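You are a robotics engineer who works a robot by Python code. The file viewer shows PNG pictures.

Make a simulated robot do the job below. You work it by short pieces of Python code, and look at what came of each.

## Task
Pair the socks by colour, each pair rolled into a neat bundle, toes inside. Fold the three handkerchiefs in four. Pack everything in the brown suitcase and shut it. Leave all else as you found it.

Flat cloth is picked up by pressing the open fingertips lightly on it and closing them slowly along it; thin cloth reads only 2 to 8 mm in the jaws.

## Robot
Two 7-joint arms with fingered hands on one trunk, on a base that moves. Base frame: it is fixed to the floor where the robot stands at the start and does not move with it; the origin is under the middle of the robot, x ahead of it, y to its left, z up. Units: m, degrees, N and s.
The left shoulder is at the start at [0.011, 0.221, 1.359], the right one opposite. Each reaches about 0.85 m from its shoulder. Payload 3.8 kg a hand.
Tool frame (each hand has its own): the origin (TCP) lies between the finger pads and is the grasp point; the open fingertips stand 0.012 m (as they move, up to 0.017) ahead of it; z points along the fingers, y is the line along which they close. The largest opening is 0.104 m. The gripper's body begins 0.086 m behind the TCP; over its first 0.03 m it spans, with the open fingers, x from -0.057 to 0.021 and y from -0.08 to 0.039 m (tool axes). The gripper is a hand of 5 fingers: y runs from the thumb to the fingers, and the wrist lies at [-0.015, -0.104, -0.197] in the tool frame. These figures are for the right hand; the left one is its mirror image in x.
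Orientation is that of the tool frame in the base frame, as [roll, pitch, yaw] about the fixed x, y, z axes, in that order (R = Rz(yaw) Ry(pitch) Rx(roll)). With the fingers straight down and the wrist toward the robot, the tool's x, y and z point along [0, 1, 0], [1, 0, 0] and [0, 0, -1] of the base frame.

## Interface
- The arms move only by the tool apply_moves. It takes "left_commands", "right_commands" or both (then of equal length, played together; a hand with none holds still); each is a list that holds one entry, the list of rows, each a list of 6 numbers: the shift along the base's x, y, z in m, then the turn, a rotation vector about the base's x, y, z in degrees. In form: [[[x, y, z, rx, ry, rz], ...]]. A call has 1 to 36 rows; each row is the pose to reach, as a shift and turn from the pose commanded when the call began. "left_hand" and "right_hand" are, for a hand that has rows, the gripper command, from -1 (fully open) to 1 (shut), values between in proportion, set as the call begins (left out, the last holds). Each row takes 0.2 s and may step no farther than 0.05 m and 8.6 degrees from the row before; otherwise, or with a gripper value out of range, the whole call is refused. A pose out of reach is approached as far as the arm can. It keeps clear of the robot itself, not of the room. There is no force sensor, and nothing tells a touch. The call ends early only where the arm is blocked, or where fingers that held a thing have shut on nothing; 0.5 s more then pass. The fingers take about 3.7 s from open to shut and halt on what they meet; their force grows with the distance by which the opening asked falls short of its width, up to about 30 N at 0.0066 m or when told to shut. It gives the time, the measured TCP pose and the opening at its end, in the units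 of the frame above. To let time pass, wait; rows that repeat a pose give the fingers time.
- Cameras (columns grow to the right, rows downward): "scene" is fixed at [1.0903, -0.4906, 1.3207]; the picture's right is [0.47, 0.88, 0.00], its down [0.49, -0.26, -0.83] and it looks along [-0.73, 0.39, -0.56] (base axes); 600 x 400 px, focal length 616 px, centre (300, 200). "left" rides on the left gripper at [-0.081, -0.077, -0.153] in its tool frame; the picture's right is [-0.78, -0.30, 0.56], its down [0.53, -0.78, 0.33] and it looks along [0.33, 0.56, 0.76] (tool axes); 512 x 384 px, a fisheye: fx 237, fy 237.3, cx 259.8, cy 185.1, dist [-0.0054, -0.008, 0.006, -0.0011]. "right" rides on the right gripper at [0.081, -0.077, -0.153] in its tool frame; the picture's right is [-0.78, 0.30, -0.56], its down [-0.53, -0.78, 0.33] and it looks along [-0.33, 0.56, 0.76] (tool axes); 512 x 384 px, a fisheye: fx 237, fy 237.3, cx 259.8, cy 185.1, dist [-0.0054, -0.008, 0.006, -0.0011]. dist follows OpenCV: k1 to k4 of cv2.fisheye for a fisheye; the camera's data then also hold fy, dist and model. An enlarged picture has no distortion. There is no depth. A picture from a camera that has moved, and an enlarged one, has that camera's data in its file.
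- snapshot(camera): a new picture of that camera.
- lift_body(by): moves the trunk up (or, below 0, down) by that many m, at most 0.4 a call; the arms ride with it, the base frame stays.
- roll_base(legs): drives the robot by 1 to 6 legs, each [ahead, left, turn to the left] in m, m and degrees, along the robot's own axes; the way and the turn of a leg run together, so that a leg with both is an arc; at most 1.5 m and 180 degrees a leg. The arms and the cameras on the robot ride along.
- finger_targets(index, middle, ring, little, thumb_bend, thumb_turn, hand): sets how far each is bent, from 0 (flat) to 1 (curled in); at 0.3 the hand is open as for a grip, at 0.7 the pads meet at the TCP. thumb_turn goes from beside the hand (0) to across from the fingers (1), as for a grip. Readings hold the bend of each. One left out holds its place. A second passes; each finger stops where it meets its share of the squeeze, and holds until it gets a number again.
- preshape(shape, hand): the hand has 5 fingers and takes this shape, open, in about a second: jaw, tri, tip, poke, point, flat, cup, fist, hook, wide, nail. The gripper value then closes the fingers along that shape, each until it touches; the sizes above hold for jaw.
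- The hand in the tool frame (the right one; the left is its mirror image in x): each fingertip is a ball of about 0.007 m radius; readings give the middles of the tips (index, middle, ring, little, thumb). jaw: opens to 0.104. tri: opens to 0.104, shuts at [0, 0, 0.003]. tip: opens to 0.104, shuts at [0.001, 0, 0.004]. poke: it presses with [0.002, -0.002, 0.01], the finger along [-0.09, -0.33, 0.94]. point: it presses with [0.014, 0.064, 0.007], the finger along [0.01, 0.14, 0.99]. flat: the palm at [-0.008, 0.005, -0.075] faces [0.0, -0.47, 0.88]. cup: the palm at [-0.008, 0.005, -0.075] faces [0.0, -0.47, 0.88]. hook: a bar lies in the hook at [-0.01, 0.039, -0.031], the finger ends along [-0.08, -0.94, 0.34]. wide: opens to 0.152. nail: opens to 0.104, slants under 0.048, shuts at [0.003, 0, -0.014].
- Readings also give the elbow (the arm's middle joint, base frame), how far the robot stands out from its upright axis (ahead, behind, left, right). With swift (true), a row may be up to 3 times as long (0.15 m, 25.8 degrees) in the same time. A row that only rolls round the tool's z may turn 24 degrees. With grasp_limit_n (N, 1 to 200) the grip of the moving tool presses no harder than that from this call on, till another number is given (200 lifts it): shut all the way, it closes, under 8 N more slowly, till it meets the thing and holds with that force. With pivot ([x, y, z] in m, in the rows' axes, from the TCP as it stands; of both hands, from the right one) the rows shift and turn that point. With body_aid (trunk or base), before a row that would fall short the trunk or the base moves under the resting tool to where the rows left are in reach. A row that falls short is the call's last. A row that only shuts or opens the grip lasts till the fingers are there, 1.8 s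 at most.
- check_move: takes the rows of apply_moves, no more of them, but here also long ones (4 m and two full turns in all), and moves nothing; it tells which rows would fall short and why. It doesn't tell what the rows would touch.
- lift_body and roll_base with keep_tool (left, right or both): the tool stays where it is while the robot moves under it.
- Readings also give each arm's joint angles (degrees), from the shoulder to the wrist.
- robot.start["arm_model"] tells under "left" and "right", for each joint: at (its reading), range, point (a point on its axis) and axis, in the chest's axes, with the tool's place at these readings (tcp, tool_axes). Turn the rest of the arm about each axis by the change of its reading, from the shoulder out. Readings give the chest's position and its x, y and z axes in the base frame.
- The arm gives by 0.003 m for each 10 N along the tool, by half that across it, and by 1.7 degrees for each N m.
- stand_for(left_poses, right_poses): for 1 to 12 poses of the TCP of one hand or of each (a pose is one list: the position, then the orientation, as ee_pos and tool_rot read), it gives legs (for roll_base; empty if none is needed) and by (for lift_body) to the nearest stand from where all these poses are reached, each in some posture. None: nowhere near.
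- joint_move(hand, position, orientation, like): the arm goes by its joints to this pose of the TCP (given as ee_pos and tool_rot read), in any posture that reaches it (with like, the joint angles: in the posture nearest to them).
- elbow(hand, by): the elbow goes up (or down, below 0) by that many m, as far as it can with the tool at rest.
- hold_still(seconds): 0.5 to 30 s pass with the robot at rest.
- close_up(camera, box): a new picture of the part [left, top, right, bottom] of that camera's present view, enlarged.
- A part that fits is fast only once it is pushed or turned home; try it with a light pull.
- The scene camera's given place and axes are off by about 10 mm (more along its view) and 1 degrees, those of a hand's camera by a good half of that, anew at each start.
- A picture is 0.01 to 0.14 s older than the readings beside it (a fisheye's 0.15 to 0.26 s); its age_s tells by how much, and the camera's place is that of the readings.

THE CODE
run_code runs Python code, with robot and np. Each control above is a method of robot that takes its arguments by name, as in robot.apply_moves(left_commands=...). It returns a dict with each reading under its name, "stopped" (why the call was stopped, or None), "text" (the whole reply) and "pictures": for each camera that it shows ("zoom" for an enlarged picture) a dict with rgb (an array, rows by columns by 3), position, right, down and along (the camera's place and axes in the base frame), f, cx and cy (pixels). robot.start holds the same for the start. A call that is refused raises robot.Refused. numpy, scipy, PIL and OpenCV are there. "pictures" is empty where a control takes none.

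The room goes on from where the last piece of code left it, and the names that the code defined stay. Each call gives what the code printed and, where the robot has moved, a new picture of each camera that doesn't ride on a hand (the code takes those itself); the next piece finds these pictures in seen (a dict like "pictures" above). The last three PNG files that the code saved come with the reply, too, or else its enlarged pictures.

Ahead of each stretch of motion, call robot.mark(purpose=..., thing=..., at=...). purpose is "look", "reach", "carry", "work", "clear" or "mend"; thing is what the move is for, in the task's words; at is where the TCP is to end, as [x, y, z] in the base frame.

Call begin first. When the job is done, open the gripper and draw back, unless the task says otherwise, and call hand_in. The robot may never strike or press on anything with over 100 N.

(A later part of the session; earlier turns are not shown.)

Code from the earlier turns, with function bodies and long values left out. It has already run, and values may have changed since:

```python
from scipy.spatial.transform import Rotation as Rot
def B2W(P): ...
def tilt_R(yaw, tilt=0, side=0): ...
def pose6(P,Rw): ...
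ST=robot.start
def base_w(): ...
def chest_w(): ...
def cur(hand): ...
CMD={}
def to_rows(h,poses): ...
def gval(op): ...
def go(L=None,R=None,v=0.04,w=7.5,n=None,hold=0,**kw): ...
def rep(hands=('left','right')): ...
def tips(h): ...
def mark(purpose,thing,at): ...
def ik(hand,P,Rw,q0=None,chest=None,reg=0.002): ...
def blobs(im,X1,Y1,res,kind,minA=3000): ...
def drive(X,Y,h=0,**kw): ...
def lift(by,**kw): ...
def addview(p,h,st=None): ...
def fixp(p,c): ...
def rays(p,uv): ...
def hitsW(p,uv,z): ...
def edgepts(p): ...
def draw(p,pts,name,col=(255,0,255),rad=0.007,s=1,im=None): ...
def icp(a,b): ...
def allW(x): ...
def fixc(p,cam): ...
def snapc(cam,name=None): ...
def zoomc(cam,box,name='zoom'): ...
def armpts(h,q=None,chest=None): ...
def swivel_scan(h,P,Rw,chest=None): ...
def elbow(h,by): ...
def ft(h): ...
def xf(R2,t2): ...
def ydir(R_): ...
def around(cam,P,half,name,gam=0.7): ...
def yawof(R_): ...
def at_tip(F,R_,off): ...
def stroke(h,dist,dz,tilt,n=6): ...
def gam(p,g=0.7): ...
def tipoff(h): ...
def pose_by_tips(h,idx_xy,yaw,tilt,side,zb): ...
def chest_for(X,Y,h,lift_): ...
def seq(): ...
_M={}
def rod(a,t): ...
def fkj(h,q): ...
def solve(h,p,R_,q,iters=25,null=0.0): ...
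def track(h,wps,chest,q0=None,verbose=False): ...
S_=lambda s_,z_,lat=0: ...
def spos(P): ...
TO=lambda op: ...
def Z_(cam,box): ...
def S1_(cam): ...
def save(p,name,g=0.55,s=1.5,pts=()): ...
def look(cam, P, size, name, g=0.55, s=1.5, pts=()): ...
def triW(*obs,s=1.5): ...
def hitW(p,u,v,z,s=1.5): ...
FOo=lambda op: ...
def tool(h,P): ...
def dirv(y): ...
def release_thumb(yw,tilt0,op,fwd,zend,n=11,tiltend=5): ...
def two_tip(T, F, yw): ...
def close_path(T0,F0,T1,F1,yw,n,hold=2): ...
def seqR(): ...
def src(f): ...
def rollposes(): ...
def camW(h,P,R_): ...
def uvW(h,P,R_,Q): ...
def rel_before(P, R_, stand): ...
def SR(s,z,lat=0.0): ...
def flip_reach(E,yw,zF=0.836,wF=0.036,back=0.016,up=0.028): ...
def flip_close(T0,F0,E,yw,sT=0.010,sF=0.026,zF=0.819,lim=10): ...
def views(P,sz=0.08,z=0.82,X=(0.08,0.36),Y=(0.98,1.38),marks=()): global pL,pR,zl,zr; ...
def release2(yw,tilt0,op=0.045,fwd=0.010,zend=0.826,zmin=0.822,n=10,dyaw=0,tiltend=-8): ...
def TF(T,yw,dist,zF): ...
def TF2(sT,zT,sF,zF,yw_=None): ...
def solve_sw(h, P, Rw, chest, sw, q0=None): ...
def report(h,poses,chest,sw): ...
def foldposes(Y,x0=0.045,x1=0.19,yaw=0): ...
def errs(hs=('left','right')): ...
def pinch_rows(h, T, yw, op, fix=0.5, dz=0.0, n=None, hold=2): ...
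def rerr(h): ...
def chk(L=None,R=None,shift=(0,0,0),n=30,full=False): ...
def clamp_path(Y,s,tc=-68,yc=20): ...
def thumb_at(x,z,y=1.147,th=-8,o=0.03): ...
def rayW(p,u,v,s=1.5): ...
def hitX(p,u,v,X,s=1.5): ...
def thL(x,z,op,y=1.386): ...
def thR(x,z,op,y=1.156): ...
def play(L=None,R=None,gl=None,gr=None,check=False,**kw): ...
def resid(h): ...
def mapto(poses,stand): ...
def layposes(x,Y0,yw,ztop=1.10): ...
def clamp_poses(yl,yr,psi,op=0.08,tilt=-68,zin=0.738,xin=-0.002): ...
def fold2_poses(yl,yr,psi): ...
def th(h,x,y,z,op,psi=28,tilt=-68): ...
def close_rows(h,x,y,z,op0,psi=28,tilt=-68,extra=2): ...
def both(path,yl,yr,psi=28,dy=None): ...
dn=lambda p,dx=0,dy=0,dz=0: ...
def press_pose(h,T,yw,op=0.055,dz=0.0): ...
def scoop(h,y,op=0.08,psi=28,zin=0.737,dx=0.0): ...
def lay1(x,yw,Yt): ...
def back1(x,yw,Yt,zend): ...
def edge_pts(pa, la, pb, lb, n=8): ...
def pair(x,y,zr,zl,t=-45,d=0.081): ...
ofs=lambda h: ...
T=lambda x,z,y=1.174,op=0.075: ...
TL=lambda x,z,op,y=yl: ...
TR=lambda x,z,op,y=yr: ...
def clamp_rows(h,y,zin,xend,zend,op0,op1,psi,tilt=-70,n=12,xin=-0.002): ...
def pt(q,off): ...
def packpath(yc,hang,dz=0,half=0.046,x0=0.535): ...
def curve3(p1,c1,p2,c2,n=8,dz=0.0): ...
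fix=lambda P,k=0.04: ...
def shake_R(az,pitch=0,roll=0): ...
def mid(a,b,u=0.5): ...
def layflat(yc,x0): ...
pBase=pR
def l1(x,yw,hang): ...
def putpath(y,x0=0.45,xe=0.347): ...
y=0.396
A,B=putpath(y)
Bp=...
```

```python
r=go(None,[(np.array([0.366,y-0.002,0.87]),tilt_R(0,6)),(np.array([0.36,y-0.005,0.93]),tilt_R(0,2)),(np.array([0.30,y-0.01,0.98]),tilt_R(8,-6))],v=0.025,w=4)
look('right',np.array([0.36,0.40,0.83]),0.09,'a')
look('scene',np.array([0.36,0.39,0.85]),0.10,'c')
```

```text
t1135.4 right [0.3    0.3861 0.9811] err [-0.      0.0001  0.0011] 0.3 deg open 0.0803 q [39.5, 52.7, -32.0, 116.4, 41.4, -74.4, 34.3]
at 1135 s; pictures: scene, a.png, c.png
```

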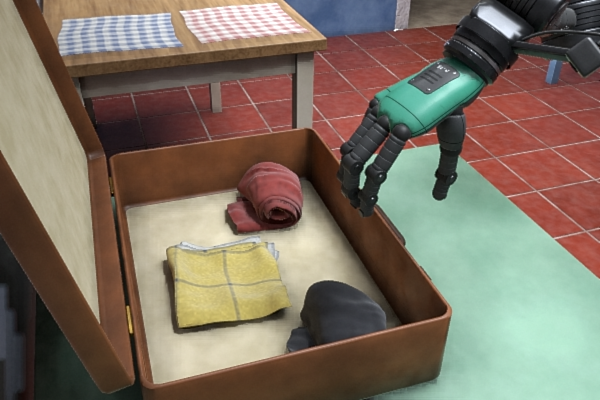

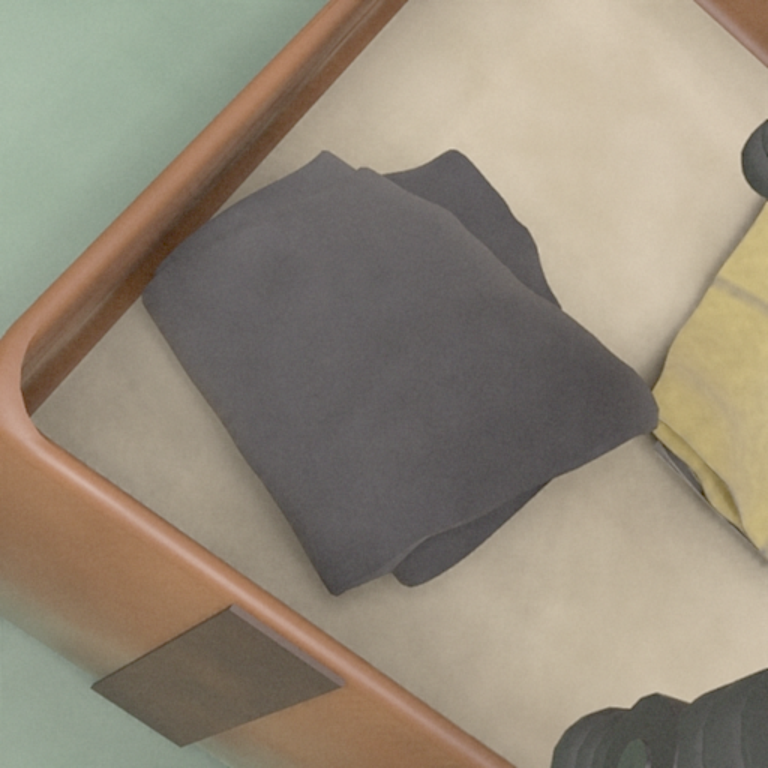

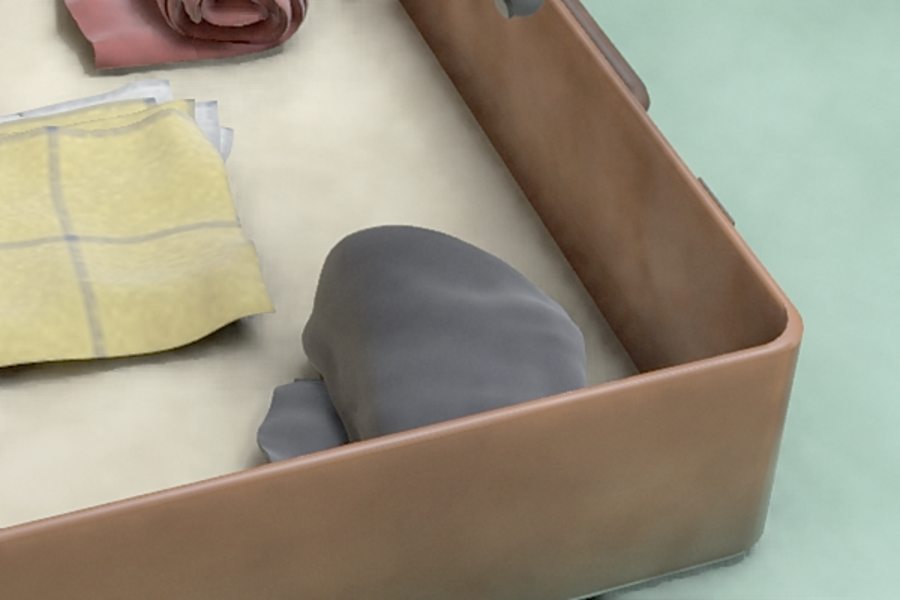

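```python
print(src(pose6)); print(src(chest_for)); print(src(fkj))
print(robot.stand_for(right_poses=[pose6(np.array([-0.3,1.2,0.3]),tilt_R(0,28))])['text'])
for tl in (15,28,40,50):
    for z in (0.16,0.12,0.10,0.08,0.07,0.06,0.05,0.04,0.02):
        t=robot.stand_for(right_poses=[pose6(np.array([-0.6,1.0,z]),tilt_R(0,tl))])
        print(tl,z,t.get('legs'),t.get('by'))
```

```text
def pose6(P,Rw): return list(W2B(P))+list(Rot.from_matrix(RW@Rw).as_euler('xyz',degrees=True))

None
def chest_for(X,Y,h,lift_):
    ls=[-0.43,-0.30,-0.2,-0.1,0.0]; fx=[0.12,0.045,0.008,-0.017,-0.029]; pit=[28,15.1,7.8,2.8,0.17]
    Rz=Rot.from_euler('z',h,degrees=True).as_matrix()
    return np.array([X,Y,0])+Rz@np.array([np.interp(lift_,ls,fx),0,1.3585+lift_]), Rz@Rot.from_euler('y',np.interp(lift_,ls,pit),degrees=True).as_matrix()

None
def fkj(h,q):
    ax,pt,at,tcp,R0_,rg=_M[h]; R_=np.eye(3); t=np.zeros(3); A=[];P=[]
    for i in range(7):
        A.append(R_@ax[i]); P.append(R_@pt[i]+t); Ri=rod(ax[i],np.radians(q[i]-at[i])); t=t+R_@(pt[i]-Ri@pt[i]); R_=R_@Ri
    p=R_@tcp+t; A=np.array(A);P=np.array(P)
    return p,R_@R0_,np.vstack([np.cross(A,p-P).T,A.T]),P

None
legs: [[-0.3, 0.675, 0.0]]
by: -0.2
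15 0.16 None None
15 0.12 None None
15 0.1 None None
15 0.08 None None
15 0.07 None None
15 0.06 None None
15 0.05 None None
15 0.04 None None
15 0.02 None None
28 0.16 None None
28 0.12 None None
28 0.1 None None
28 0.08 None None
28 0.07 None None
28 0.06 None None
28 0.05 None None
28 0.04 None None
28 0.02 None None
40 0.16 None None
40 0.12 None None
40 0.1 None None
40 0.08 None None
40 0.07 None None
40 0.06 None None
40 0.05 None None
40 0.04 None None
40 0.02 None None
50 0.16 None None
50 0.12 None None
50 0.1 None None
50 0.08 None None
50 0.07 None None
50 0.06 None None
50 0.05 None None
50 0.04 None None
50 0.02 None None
at 1135 s; pictures: scene
```

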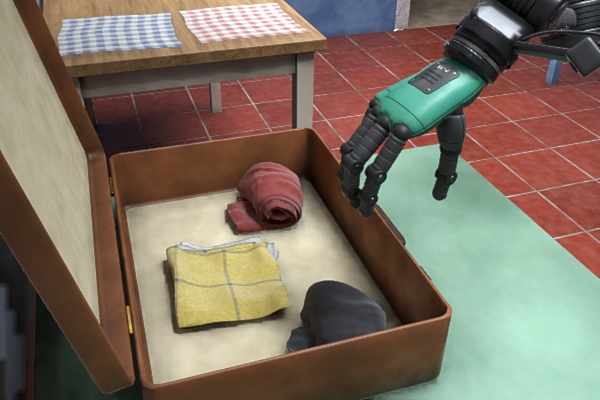

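```python
import time
t0=time.time()
for yw_ in (0,45,90,-45):
  for tl in (0,28):
    last=None
    for z in (0.28,0.24,0.20,0.17,0.14,0.11,0.08):
        t=robot.stand_for(right_poses=[pose6(np.array([-0.3,0.9,z]),tilt_R(yw_,tl))])
        if t.get('legs') is None: break
        last=(z,t.get('legs'),t.get('by'))
    print(yw_,tl,last,round(time.time()-t0,1))
print(t['text'])
print(robot.check_move(right_commands=[to_rows('right',[(np.array([-0.1,0.25,0.1]),tilt_R(0,28))])])['text'])
print(ST['text'])
```

```text
0 0 (0.2, [[-0.375, 0.45, 0.0]], -0.2) 0.4
0 28 (0.17, [[-0.15, 0.6, 0.0]], -0.2) 1.0
45 0 (0.2, [[-0.3, 0.525, 0.0]], -0.2) 1.4
45 28 (0.17, [[-0.3, 0.525, 0.0], [0.0, 0.0, 15.0]], -0.2) 1.9
90 0 (0.2, [[-0.375, 0.3, 0.0], [0.0, 0.0, 30.0]], -0.2) 2.4
90 28 (0.2, [[-0.3, 0.6, 0.0]], -0.2) 2.9
-45 0 (0.2, [[-0.3, 0.6, 0.0]], -0.2) 3.3
-45 28 (0.17, [[-0.375, 0.45, 0.0], [0.0, 0.0, 30.0]], -0.2) 3.9
legs: None
by: None
right hand would fall short: row 1 (row 1: the arm is stretched; short by 0.337 m and 12.0 degrees; the last pose is in reach with the trunk moved by -0.25 m; with body_aid the robot looks for a place from which the rows are in reach)
right fingertips at the last pose, as now bent (base frame): [[0.606, 0.223, 0.075], [0.589, 0.226, 0.075], [0.573, 0.226, 0.078], [0.557, 0.225, 0.091], [0.613, 0.307, 0.12]]
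time_s: 1135.4
left_ee_pos: [1.1335, -0.1471, 0.9902]
left_tool_rot: [168.2, 0.0, -30.7]
left_opening: 0.0212
left_shape: jaw
left_bend: [0.6, 0.61, 0.61, 0.61, 0.62, 1.0]
left_fingertips: [[-0.006, 0.0189, 0.0049], [0.0114, 0.0187, 0.0043], [0.0272, 0.0186, 0.0004], [0.0408, 0.0211, -0.0126], [-0.0008, -0.0195, 0.0039]]
left_joint angles: [95.6, 86.1, -99.6, 131.6, 56.6, -40.6, 37.8]
left_elbow: [1.4659, 0.182, 1.2019]
right_ee_pos: [0.678, -0.1531, 0.9811]
right_tool_rot: [174.0, 0.3, -0.8]
right_opening: 0.0803
right_shape: jaw
right_bend: [0.39, 0.39, 0.39, 0.42, 0.39, 0.99]
right_fingertips: [[0.0058, 0.047, 0.0044], [-0.0108, 0.047, 0.0042], [-0.0274, 0.0487, 0.0], [-0.0422, 0.0452, -0.0128], [-0.0004, -0.048, 0.0026]]
right_joint angles: [39.5, 52.7, -32.0, 116.4, 41.4, -74.4, 34.3]
right_elbow: [0.5109, 0.244, 1.065]
right joints allow a turn about the tool's z of: [60.0, -200.0]
trunk travel left (down, up): [-0.281, 0.176]
robot x, y, heading: [0.9741, 0.3383, -98.6]
stands out: [0.6, 0.32, 0.58, 0.52]
chest position: [0.9745, 0.345, 1.2097]
chest axes: [[-0.1474, -0.9856, -0.0824], [0.989, -0.1479, 0.0], [-0.0122, -0.0815, 0.9966]]
at 1135 s; pictures: scene
```

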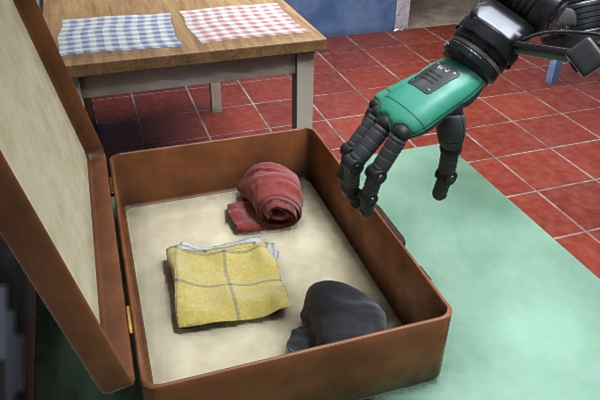

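```python
import re
bx,by_,bh=base_w()
def q1(h,P,R_):
    t=robot.check_move(**{h+'_commands':[to_rows(h,[(np.array(P,float),R_)])]})['text'].split('\n')[0]
    m=re.search(r'trunk moved by (-?[\d.]+)',t)
    return (float(m.group(1)) if m else None),t
for (ax,ay) in ((0.14,-0.35),(0.14,-0.31),(0.14,-0.25),(0.25,-0.22),(0.30,-0.22),(0.22,-0.28)):
    out=[]
    for z in (0.11,0.10,0.09,0.08,0.07,0.06,0.05,0.04):
        m,t=q1('right',(bx+ax,by_+ay,z),tilt_R(0,26))
        out.append((z,m))
    print(ax,ay,out)
print(t)
```

```text
0.14 -0.35 [(0.11, -0.25), (0.1, -0.25), (0.09, -0.25), (0.08, -0.25), (0.07, None), (0.06, None), (0.05, None), (0.04, None)]
0.14 -0.31 [(0.11, -0.25), (0.1, -0.25), (0.09, -0.25), (0.08, -0.25), (0.07, None), (0.06, None), (0.05, None), (0.04, None)]
0.14 -0.25 [(0.11, None), (0.1, None), (0.09, None), (0.08, None), (0.07, None), (0.06, None), (0.05, None), (0.04, None)]
0.25 -0.22 [(0.11, -0.25), (0.1, -0.25), (0.09, -0.25), (0.08, -0.25), (0.07, None), (0.06, None), (0.05, None), (0.04, None)]
0.3 -0.22 [(0.11, -0.25), (0.1, -0.25), (0.09, -0.25), (0.08, None), (0.07, None), (0.06, None), (0.05, None), (0.04, None)]
0.22 -0.28 [(0.11, -0.25), (0.1, -0.25), (0.09, -0.25), (0.08, -0.25), (0.07, None), (0.06, None), (0.05, None), (0.04, None)]
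right hand would fall short: row 1 (row 1: the arm is stretched; short by 0.406 m and 13.0 degrees; no clear posture reaches the last pose from here; with body_aid the robot looks for a place from which the rows are in reach)
at 1135 s; pictures: scene
```

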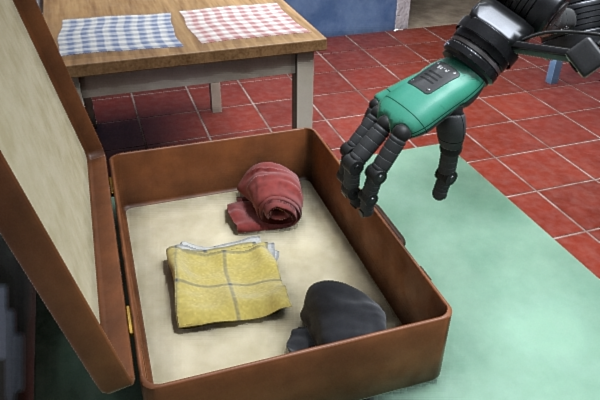

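```python
for (ax,ay) in ((0.14,-0.32),(0.26,-0.22),(0.27,-0.10),(0.27,-0.03)):
  for tl in (20,28,35):
    lo,hi=0.05,0.16
    for i in range(6):
        z=(lo+hi)/2
        m,t=q1('right',(bx+ax,by_+ay,z),tilt_R(0,tl) if abs(ay)>0.2 else tilt_R(-90,tl))
        if m is None: lo=z
        else: hi=z
    print(ax,ay,tl,round(hi,3))
pl=S1_('left'); pr=S1_('right'); ps=S1_('scene')
save(pl,'a'); save(pr,'b')
print(hitW(ps,553,83,0,s=1))
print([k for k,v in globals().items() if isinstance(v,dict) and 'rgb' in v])
```

```text
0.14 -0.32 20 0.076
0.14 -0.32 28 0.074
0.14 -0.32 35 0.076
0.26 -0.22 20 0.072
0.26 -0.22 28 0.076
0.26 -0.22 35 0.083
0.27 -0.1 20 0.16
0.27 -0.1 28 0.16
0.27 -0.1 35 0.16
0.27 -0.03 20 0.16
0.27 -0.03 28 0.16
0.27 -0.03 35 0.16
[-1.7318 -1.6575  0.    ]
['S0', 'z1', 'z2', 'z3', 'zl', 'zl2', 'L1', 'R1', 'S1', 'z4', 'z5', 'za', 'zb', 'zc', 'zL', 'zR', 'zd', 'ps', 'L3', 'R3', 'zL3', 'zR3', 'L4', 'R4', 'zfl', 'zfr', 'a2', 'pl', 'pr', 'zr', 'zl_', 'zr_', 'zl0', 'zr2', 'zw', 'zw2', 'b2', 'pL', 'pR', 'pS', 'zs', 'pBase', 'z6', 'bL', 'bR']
at 1135 s; pictures: scene, a.png, b.png
```

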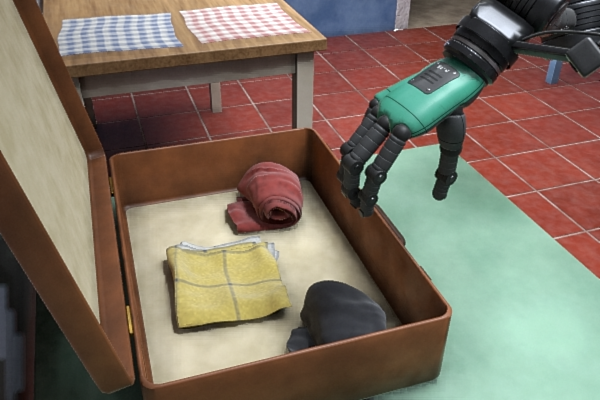

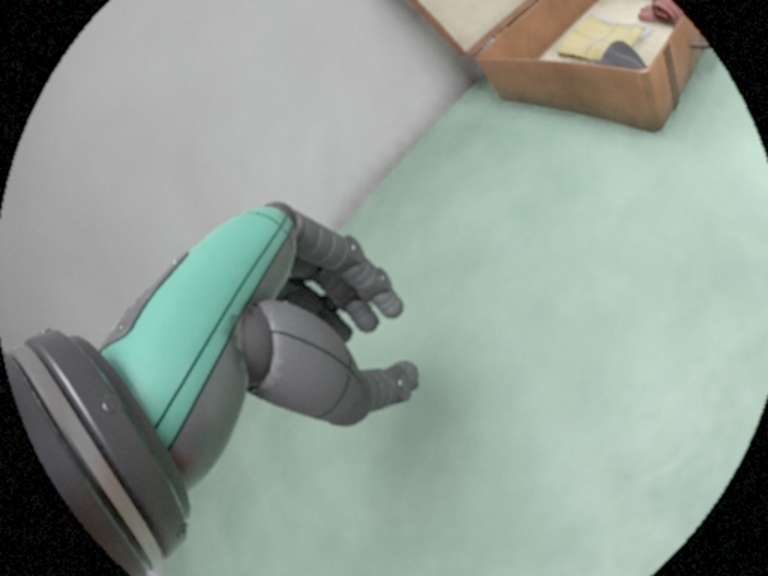

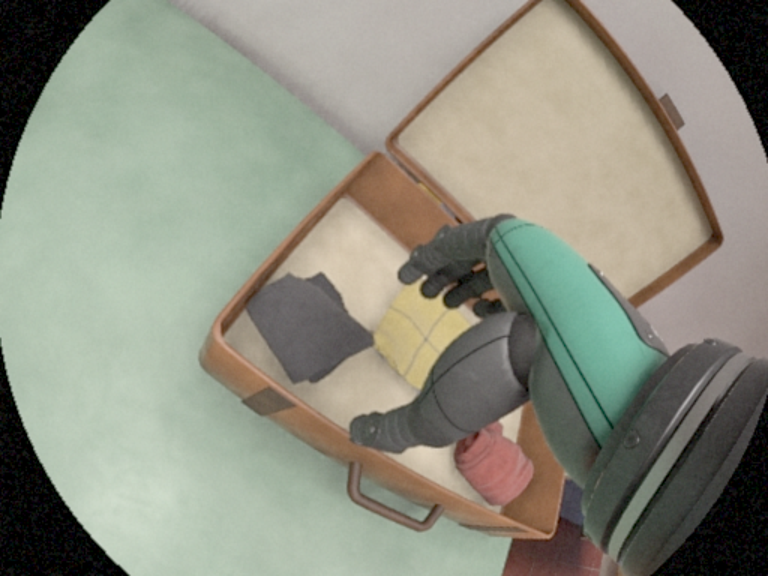

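```python
def align(R_,a_tool,d):
    a=R_@(np.array(a_tool)/np.linalg.norm(a_tool)); d=np.array(d)/np.linalg.norm(d)
    ax=np.cross(a,d); s=np.linalg.norm(ax)
    return (Rot.from_rotvec(ax/s*np.arctan2(s,a@d)).as_matrix() if s>1e-9 else np.eye(3))@R_
aT=np.array([0.015,0.104,0.197])
shp=np.array([bx+0.14,by_-0.221,0.945])
for yw_ in (0,-45,-90):
  for ay in (-0.22,-0.15,-0.10,-0.05):
    row=[]
    for ax in (0.24,0.27,0.30,0.33,0.37):
        lo,hi=0.06,0.22
        for i in range(6):
            z=(lo+hi)/2; P=np.array([bx+ax,by_+ay,z])
            m,t=q1('right',P,align(tilt_R(yw_,28),aT,P-shp))
            if m is None: lo=z
            else: hi=z
        row.append(round(hi,3))
    print(yw_,ay,row)
print(t)
save(pBase,'a')
```

```text
0 -0.22 [0.22, 0.073, 0.078, 0.085, 0.095]
0 -0.15 [0.22, 0.22, 0.22, 0.087, 0.098]
0 -0.1 [0.22, 0.22, 0.22, 0.098, 0.105]
0 -0.05 [0.22, 0.22, 0.22, 0.22, 0.118]
-45 -0.22 [0.22, 0.073, 0.078, 0.085, 0.095]
-45 -0.15 [0.22, 0.22, 0.22, 0.087, 0.098]
-45 -0.1 [0.22, 0.22, 0.22, 0.095, 0.105]
-45 -0.05 [0.22, 0.22, 0.22, 0.22, 0.113]
-90 -0.22 [0.22, 0.073, 0.078, 0.085, 0.095]
-90 -0.15 [0.22, 0.22, 0.125, 0.087, 0.098]
-90 -0.1 [0.22, 0.22, 0.22, 0.105, 0.105]
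-90 -0.05 [0.22, 0.22, 0.22, 0.22, 0.113]
right hand would fall short: row 1 (row 1: the arm is stretched; short by 0.37 m and 42.0 degrees; the last pose is in reach with the trunk moved by -0.25 m; with body_aid the robot looks for a place from which the rows are in reach)
at 1135 s; pictures: scene, a.png
```

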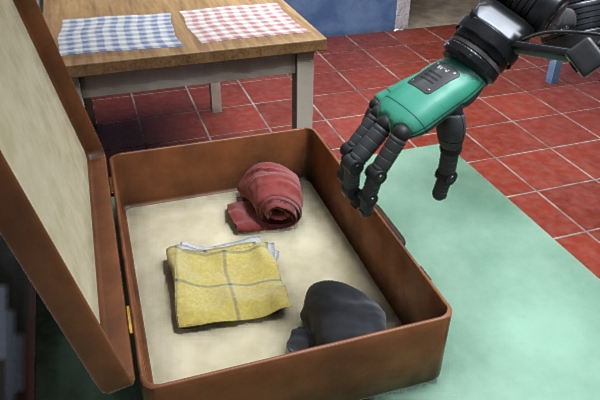

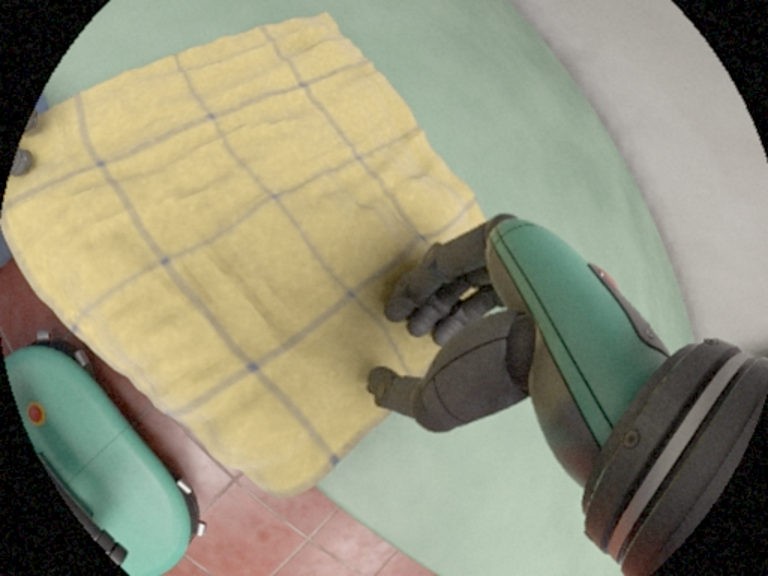

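```python
mark('mend','blue handkerchief',(0.04,1.22,0.05))
drive(-0.49,0.98,0)
bx,by_,bh=base_w()
def hang_pose(h,ax,ay,z,sh,yw=90,a=aT):
    s=1 if h=='left' else -1
    P=np.array([bx+ax,by_+s*ay,z]); aa=np.array(a)*np.array([-s,1,1])
    return P,align(tilt_R(s*yw,28),aa,P-np.array([bx+sh[0],by_+s*0.221,sh[1]]))
PL=[(np.array([bx+0.34,by_+0.24,0.93]),tilt_R(0,-14)),(np.array([bx+0.32,by_+0.25,0.76]),tilt_R(35,2)),hang_pose('left',0.33,0.24,0.56,(0.15,1.25),80)]
PR=[(np.array([bx+0.35,by_-0.24,0.93]),tilt_R(0,-14)),(np.array([bx+0.32,by_-0.25,0.76]),tilt_R(-35,2)),hang_pose('right',0.33,0.24,0.56,(0.15,1.25),80)]
print(chk(PL,PR))
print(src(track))
```

```text
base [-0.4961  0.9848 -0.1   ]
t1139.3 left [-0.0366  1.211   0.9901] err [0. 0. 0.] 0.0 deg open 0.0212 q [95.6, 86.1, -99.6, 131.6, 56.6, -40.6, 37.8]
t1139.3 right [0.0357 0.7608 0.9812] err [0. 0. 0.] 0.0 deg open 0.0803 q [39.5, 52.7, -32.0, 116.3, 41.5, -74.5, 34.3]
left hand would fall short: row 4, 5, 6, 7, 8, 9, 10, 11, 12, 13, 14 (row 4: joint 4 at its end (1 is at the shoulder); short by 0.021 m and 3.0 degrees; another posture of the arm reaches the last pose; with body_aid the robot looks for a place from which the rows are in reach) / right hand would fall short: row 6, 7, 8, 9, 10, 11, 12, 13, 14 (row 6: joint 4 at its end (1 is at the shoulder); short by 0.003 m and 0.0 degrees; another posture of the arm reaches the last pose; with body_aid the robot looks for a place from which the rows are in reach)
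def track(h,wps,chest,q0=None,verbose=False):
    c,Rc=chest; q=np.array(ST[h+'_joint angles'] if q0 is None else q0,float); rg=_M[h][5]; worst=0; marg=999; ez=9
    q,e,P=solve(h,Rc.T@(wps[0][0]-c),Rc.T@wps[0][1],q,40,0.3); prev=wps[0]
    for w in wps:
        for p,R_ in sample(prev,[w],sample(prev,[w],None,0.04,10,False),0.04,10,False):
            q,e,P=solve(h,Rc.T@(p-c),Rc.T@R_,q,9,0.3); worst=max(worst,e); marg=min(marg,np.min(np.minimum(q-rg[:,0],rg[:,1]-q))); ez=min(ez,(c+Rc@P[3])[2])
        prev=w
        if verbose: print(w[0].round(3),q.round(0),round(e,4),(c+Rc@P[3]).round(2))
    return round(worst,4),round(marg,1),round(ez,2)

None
at 1139 s; pictures: scene
```

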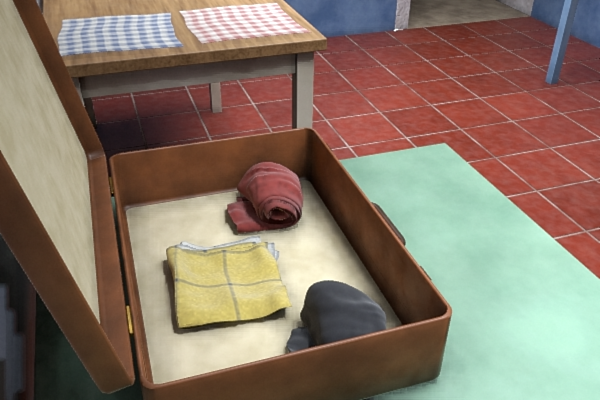

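```python
PL=[(np.array([bx+0.42,by_+0.25,0.91]),tilt_R(-8,-18)),(np.array([bx+0.37,by_+0.26,0.80]),tilt_R(15,-10)),(np.array([bx+0.34,by_+0.26,0.69]),tilt_R(50,8)),hang_pose('left',0.33,0.24,0.56,(0.15,1.25),80)]
PR=[(np.array([bx+0.43,by_-0.25,0.91]),tilt_R(0,-16)),(np.array([bx+0.36,by_-0.26,0.80]),tilt_R(-18,-10)),(np.array([bx+0.34,by_-0.26,0.69]),tilt_R(-50,8)),hang_pose('right',0.33,0.24,0.56,(0.15,1.25),80)]
print(chk(PL,PR))
print(track('left',[CMD['left']]+PL,chest_w(),verbose=True)); print(track('right',[CMD['right']]+PR,chest_w(),verbose=True))
print(_M['right'][5])
```

```text
every row is in reach
[-0.037  1.211  0.99 ] [ 82.  86. -86. 132.  57. -41.  37.] 0.0 [-0.41  1.49  1.2 ]
[-0.076  1.235  0.91 ] [ 66.  91. -93. 139.   5. -41.  82.] 0.0 [-0.44  1.5   1.19]
[-0.126  1.245  0.8  ] [ 48.  77. -93. 133.  -6. -67. 104.] 0.0 [-0.39  1.48  1.13]
[-0.156  1.245  0.69 ] [ 36.  60. -81. 113.  16. -78. 121.] 0.0 [-0.37  1.44  1.06]
[-0.166  1.225  0.56 ] [ 13.  44. -61.  87.  14. -56. 138.] 0.0 [-0.41  1.39  0.98]
(np.float64(0.0), np.float64(5.4), np.float64(0.98))
[0.036 0.761 0.981] [ 44.  56. -37. 116.  43. -72.  37.] 0.0 [-0.33  0.53  1.08]
[-0.066  0.735  0.91 ] [ 11.  80. -34. 138.  11. -55.  76.] 0.0 [-0.43  0.48  1.14]
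[-0.136  0.725  0.8  ] [ -1.  68. -43. 134.  -9. -70.  91.] 0.0 [-0.45  0.5   1.08]
[-0.156  0.725  0.69 ] [  1.  46. -40. 113.   2. -82. 100.] 0.0 [-0.45  0.56  0.99]
[-0.166  0.745  0.56 ] [ -5.  29. -30.  87.   3. -60. 116.] 0.0 [-0.48  0.63  0.94]
(np.float64(0.0), np.float64(5.8), np.float64(0.94))
[[ -66.  170.]
 [ -23.  147.]
 [-147.  147.]
 [   2.  144.]
 [-164.  164.]
 [-115.  115.]
 [-172.  172.]]
at 1139 s; pictures: scene
```

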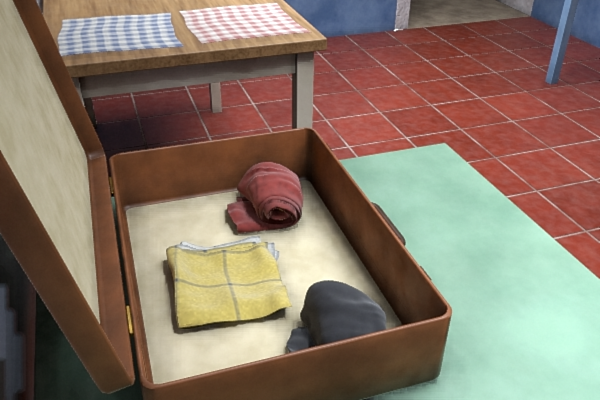

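```python
r=go(PL,PR,v=0.035,w=7)
pl=S1_('left'); pr=S1_('right'); save(pl,'a'); save(pr,'b')
print(ST['stands out'],ST['trunk travel left (down, up)'])
```

```text
t1143.5 left [-0.1659  1.2246  0.56  ] err [ 0.0003 -0.0002  0.    ] 0.3 deg open 0.0212 q [44.0, 47.5, -104.2, 86.9, 23.7, -49.8, 160.7]
t1143.5 right [-0.1658  0.7442  0.5593] err [ 0.0003 -0.0006 -0.0007] 0.2 deg open 0.0803 q [-7.1, 25.6, -25.4, 86.8, 1.2, -59.4, 112.7]
[0.36, 0.39, 0.49, 0.41] [-0.281, 0.175]
at 1143 s; pictures: scene, a.png, b.png
```

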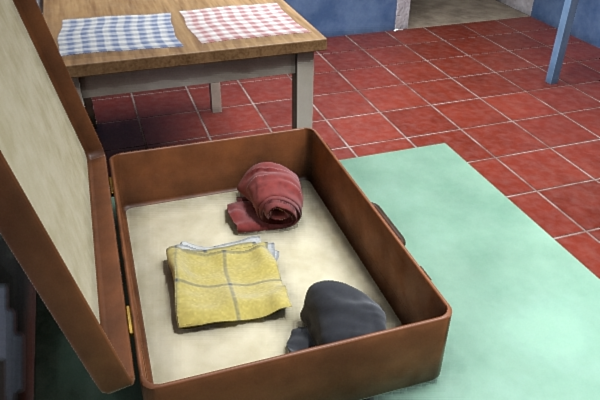

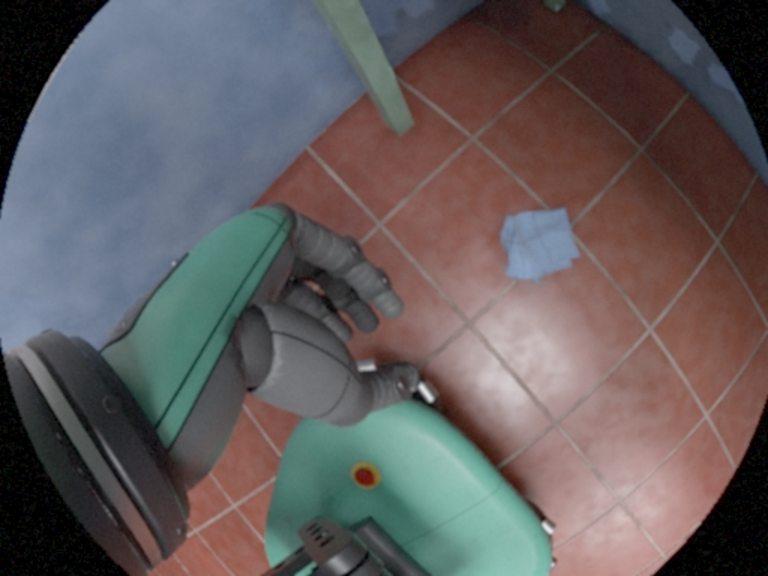

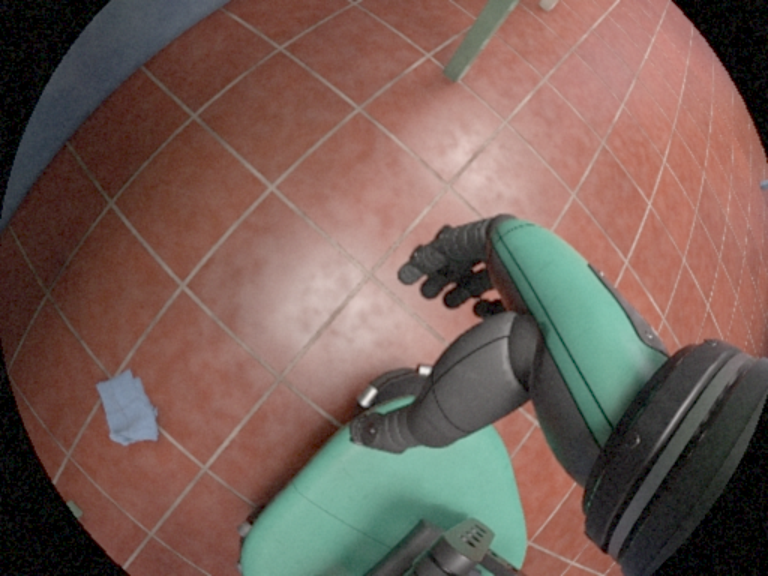

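```python
lift(-0.281)
print(ST['stands out'],B2W(ST['left_elbow']),B2W(ST['right_elbow']))
Cb=np.array([0.05,1.22,0.01])
zl=look('left',Cb,0.15,'a'); zr=look('right',Cb,0.15,'b')
save(S1_('left'),'c')
```

```text
chest [-0.3753  0.981   0.89  ] [ 0.8586 -0.002  -0.5126] [0.0, 0.456]
t1147.5 left [-0.1647  1.2242  0.2805] err [0. 0. 0.] 0.0 deg open 0.0212 q [5.1, 51.2, -38.1, 113.3, 0.1, -62.9, 139.8]
t1147.5 right [-0.1654  0.7444  0.2801] err [0. 0. 0.] 0.0 deg open 0.0803 q [-12.3, -0.1, 1.5, 113.2, -11.9, -58.1, 85.0]
[0.36, 0.39, 0.52, 0.34] [-0.4043  1.4185  0.6821] [-0.52    0.7597  0.6361]
at 1147 s; pictures: scene, a.png, b.png, c.png
```

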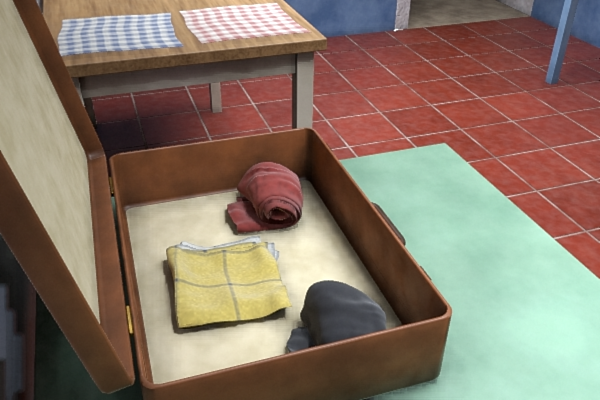

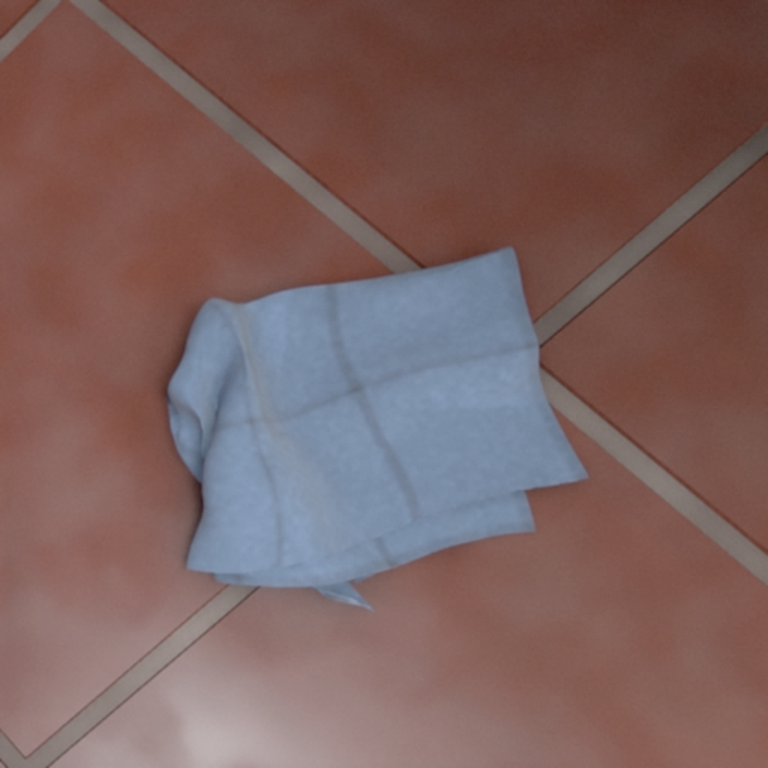

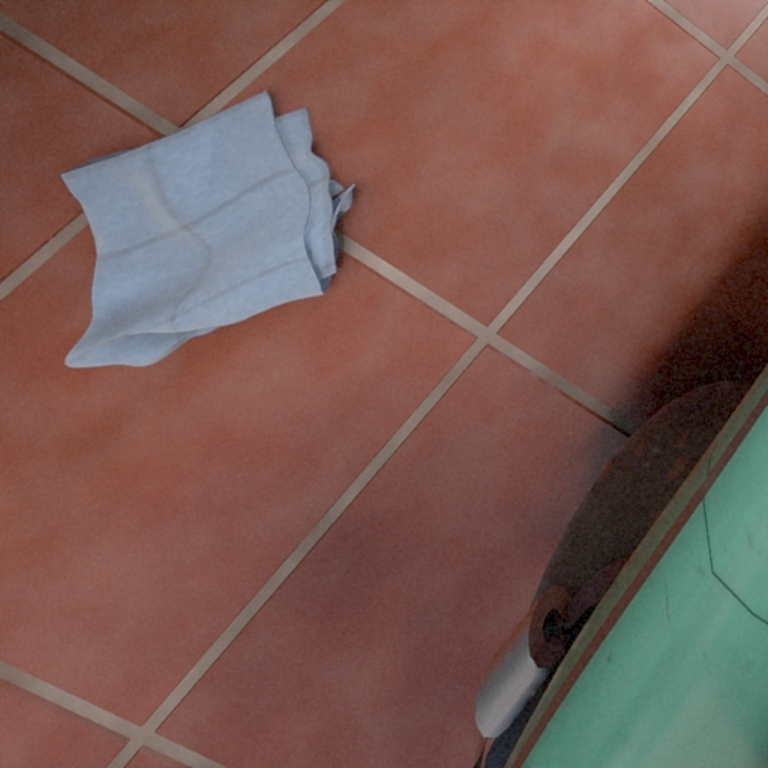

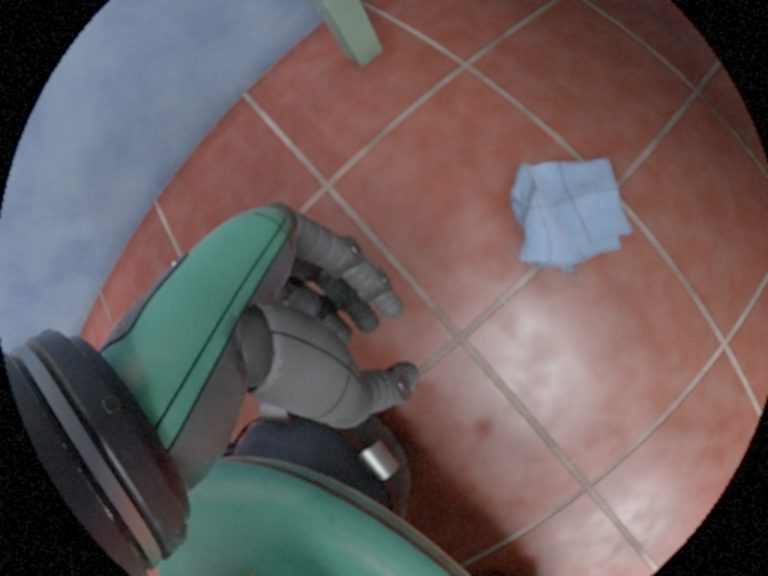

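```python
for nm,a,b in (('far',(513,247),(66,362)),('top c1',(587,478),(323,293)),('2nd c1',(535,530),(335,275)),('top c2',(188,570),(268,92)),('2nd c2',(215,578),(307,108)),('small',(375,610),(353,185)),('raised',(215,298),(63,175)),('tile',(22,765),(487,337)),('cross',(358,392),(183,226))):
    print(nm,triW((zl,*a),(zr,*b)))
c,Rc=chest_w(); 
for h in ('left','right'):
    P=fkj(h,ST[h+'_joint angles'])[3]; print(h,(c+Rc@P[1]).round(3),(c+Rc@P[3]).round(3),(c+Rc@P[5]).round(3))
def q2(h,P,R_):
    t=robot.check_move(**{h+'_commands':[to_rows(h,[(np.array(P,float),R_)])]})['text'].split('\n')[0]
    return t.startswith('every'),t
for ay in (0.30,0.22,0.15,0.10,0.05):
    row=[]
    for ax in (0.27,0.30,0.33,0.37,0.41):
        lo,hi=0.0,0.16
        for i in range(6):
            z=(lo+hi)/2
            m,t=q2('right',*hang_pose('right',ax,ay,z,(0.155,0.87)))
            if not m: lo=z
            else: hi=z
        row.append(round(hi,3))
    print(ay,row)
```

```text
far (array([0.0464, 1.2178, 0.1177]), array([0.0352, 0.0352]))
top c1 (array([-0.0106,  1.1433,  0.1189]), array([0.054, 0.054]))
2nd c1 (array([-0.0133,  1.1414,  0.0995]), array([0.0442, 0.0442]))
top c2 (array([ 0.0416,  1.189 , -0.0439]), array([0.079, 0.079]))
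2nd c2 (array([ 0.0353,  1.1884, -0.0636]), array([0.0594, 0.0594]))
small (array([0.0003, 1.149 , 0.0107]), array([0.002, 0.002]))
raised (array([ 0.1359,  1.3125, -0.0701]), array([0.0499, 0.0499]))
tile (array([-0.1657,  1.1951, -0.0003]), array([0.0032, 0.0032]))
cross (array([0.0644, 1.226 , 0.0097]), array([0.0005, 0.0005]))
left [-0.34   1.202  0.87 ] [-0.405  1.418  0.682] [-0.221  1.217  0.497]
right [-0.341  0.76   0.87 ] [-0.519  0.76   0.636] [-0.221  0.751  0.497]
0.3 [0.035, 0.038, 0.045, 0.055, 0.065]
0.22 [0.082, 0.035, 0.04, 0.05, 0.062]
0.15 [0.16, 0.143, 0.055, 0.055, 0.065]
0.1 [0.16, 0.16, 0.145, 0.06, 0.073]
0.05 [0.16, 0.16, 0.16, 0.07, 0.08]
at 1147 s; pictures: scene
```

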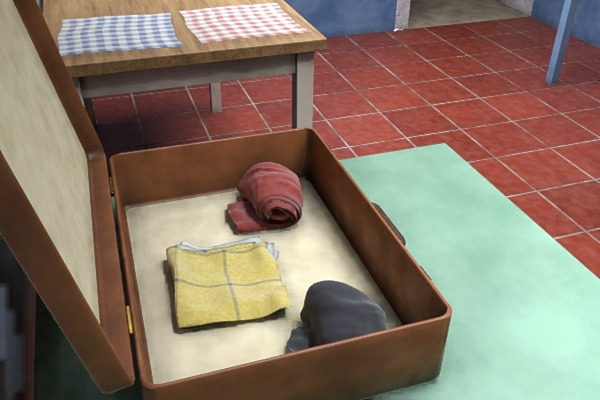

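```python
for nm,a,b in (('far',(513,247),(63,175)),('top c1',(587,478),(268,92)),('2nd c1',(535,530),(307,108)),('top c2',(188,570),(323,293)),('2nd c2',(215,578),(335,275)),('raised',(215,298),(66,362))):
    print(nm,triW((zl,*a),(zr,*b)))
zl2=look('left',np.array([0.03,1.27,0.02]),0.09,'a'); zr2=look('right',np.array([0.03,1.27,0.02]),0.09,'b')
for (ax,ay) in ((0.15,0.31),(0.15,0.34),(0.20,0.31),(0.24,0.28),(0.27,0.26),(0.28,0.24),(0.29,0.22)):
    row=[]
    for yw_ in (0,45,90):
        lo,hi=0.0,0.128
        for i in range(7):
            z=(lo+hi)/2
            m,t=q2('right',*hang_pose('right',ax,ay,z,(0.155,0.87),yw_))
            if not m: lo=z
            else: hi=z
        row.append(round(hi,3))
    print(ax,ay,row)
```

```text
far (array([0.1448, 1.2296, 0.0173]), array([0.0027, 0.0027]))
top c1 (array([0.1017, 1.1353, 0.0034]), array([0.0025, 0.0025]))
2nd c1 (array([0.0732, 1.1316, 0.001 ]), array([0.0024, 0.0024]))
top c2 (array([-0.0444,  1.2147,  0.012 ]), array([0.001, 0.001]))
2nd c2 (array([-0.0394,  1.204 ,  0.0098]), array([0.0025, 0.0025]))
raised (array([0.0436, 1.2984, 0.0291]), array([0.0017, 0.0017]))
0.15 0.31 [0.081, 0.128, 0.085]
0.15 0.34 [0.03, 0.03, 0.03]
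0.2 0.31 [0.028, 0.028, 0.028]
0.24 0.28 [0.029, 0.028, 0.028]
0.27 0.26 [0.031, 0.031, 0.03]
0.28 0.24 [0.032, 0.032, 0.031]
0.29 0.22 [0.033, 0.033, 0.033]
at 1147 s; pictures: scene, a.png, b.png
```

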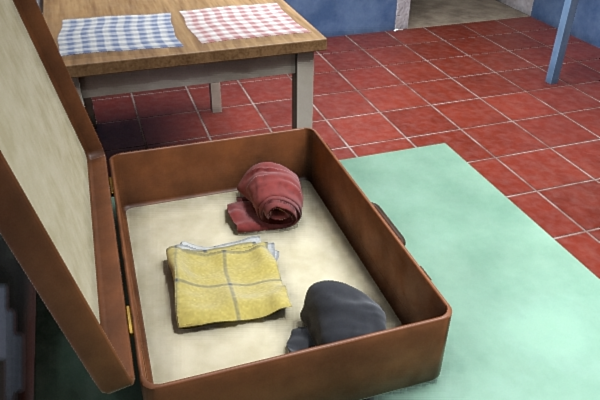

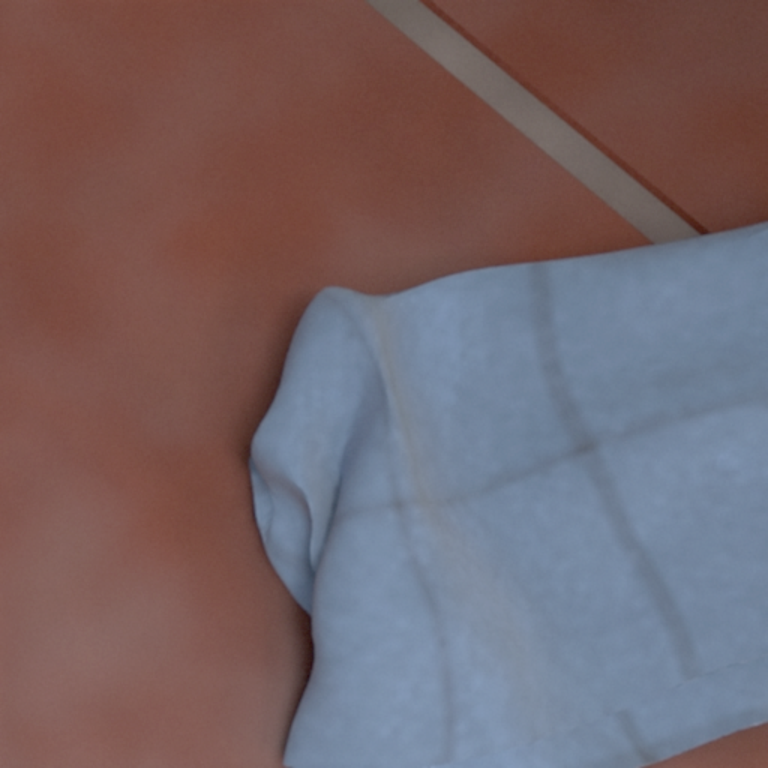

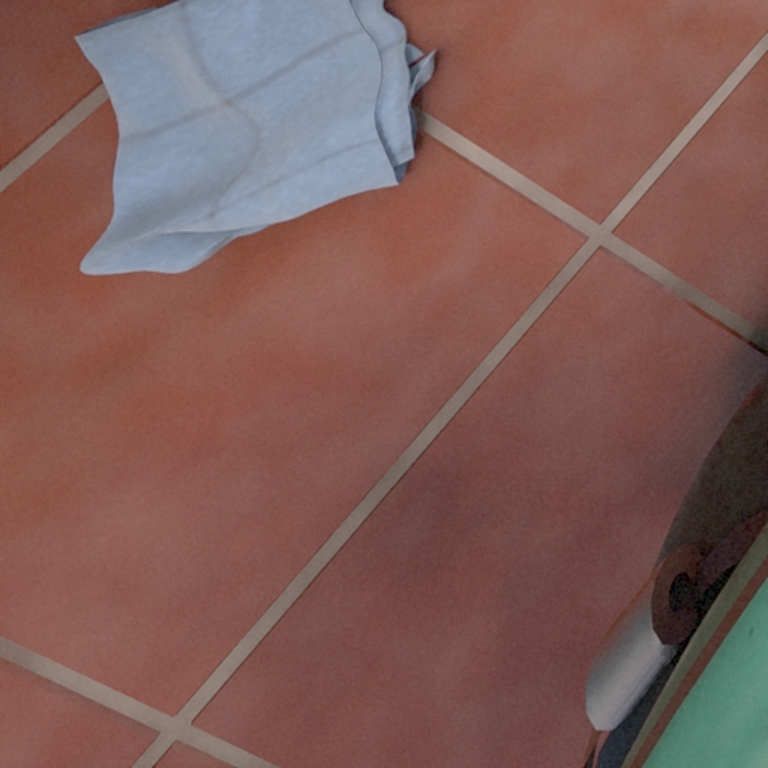

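```python
Pw=np.array([bx+0.17,by_+0.24,0.08])
zl=look('left',Pw,0.16,'a',g=0.4); zr=look('right',Pw,0.16,'b',g=0.4)
zr3=look('right',np.array([bx+0.17,by_-0.24,0.08]),0.16,'c',g=0.4)
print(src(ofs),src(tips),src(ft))
```

```text
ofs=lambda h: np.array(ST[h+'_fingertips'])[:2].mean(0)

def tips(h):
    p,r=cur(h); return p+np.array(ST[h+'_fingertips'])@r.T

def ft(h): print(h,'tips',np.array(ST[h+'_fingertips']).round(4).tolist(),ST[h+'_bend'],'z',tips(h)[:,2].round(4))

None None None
at 1147 s; pictures: a.png, b.png, c.png
```

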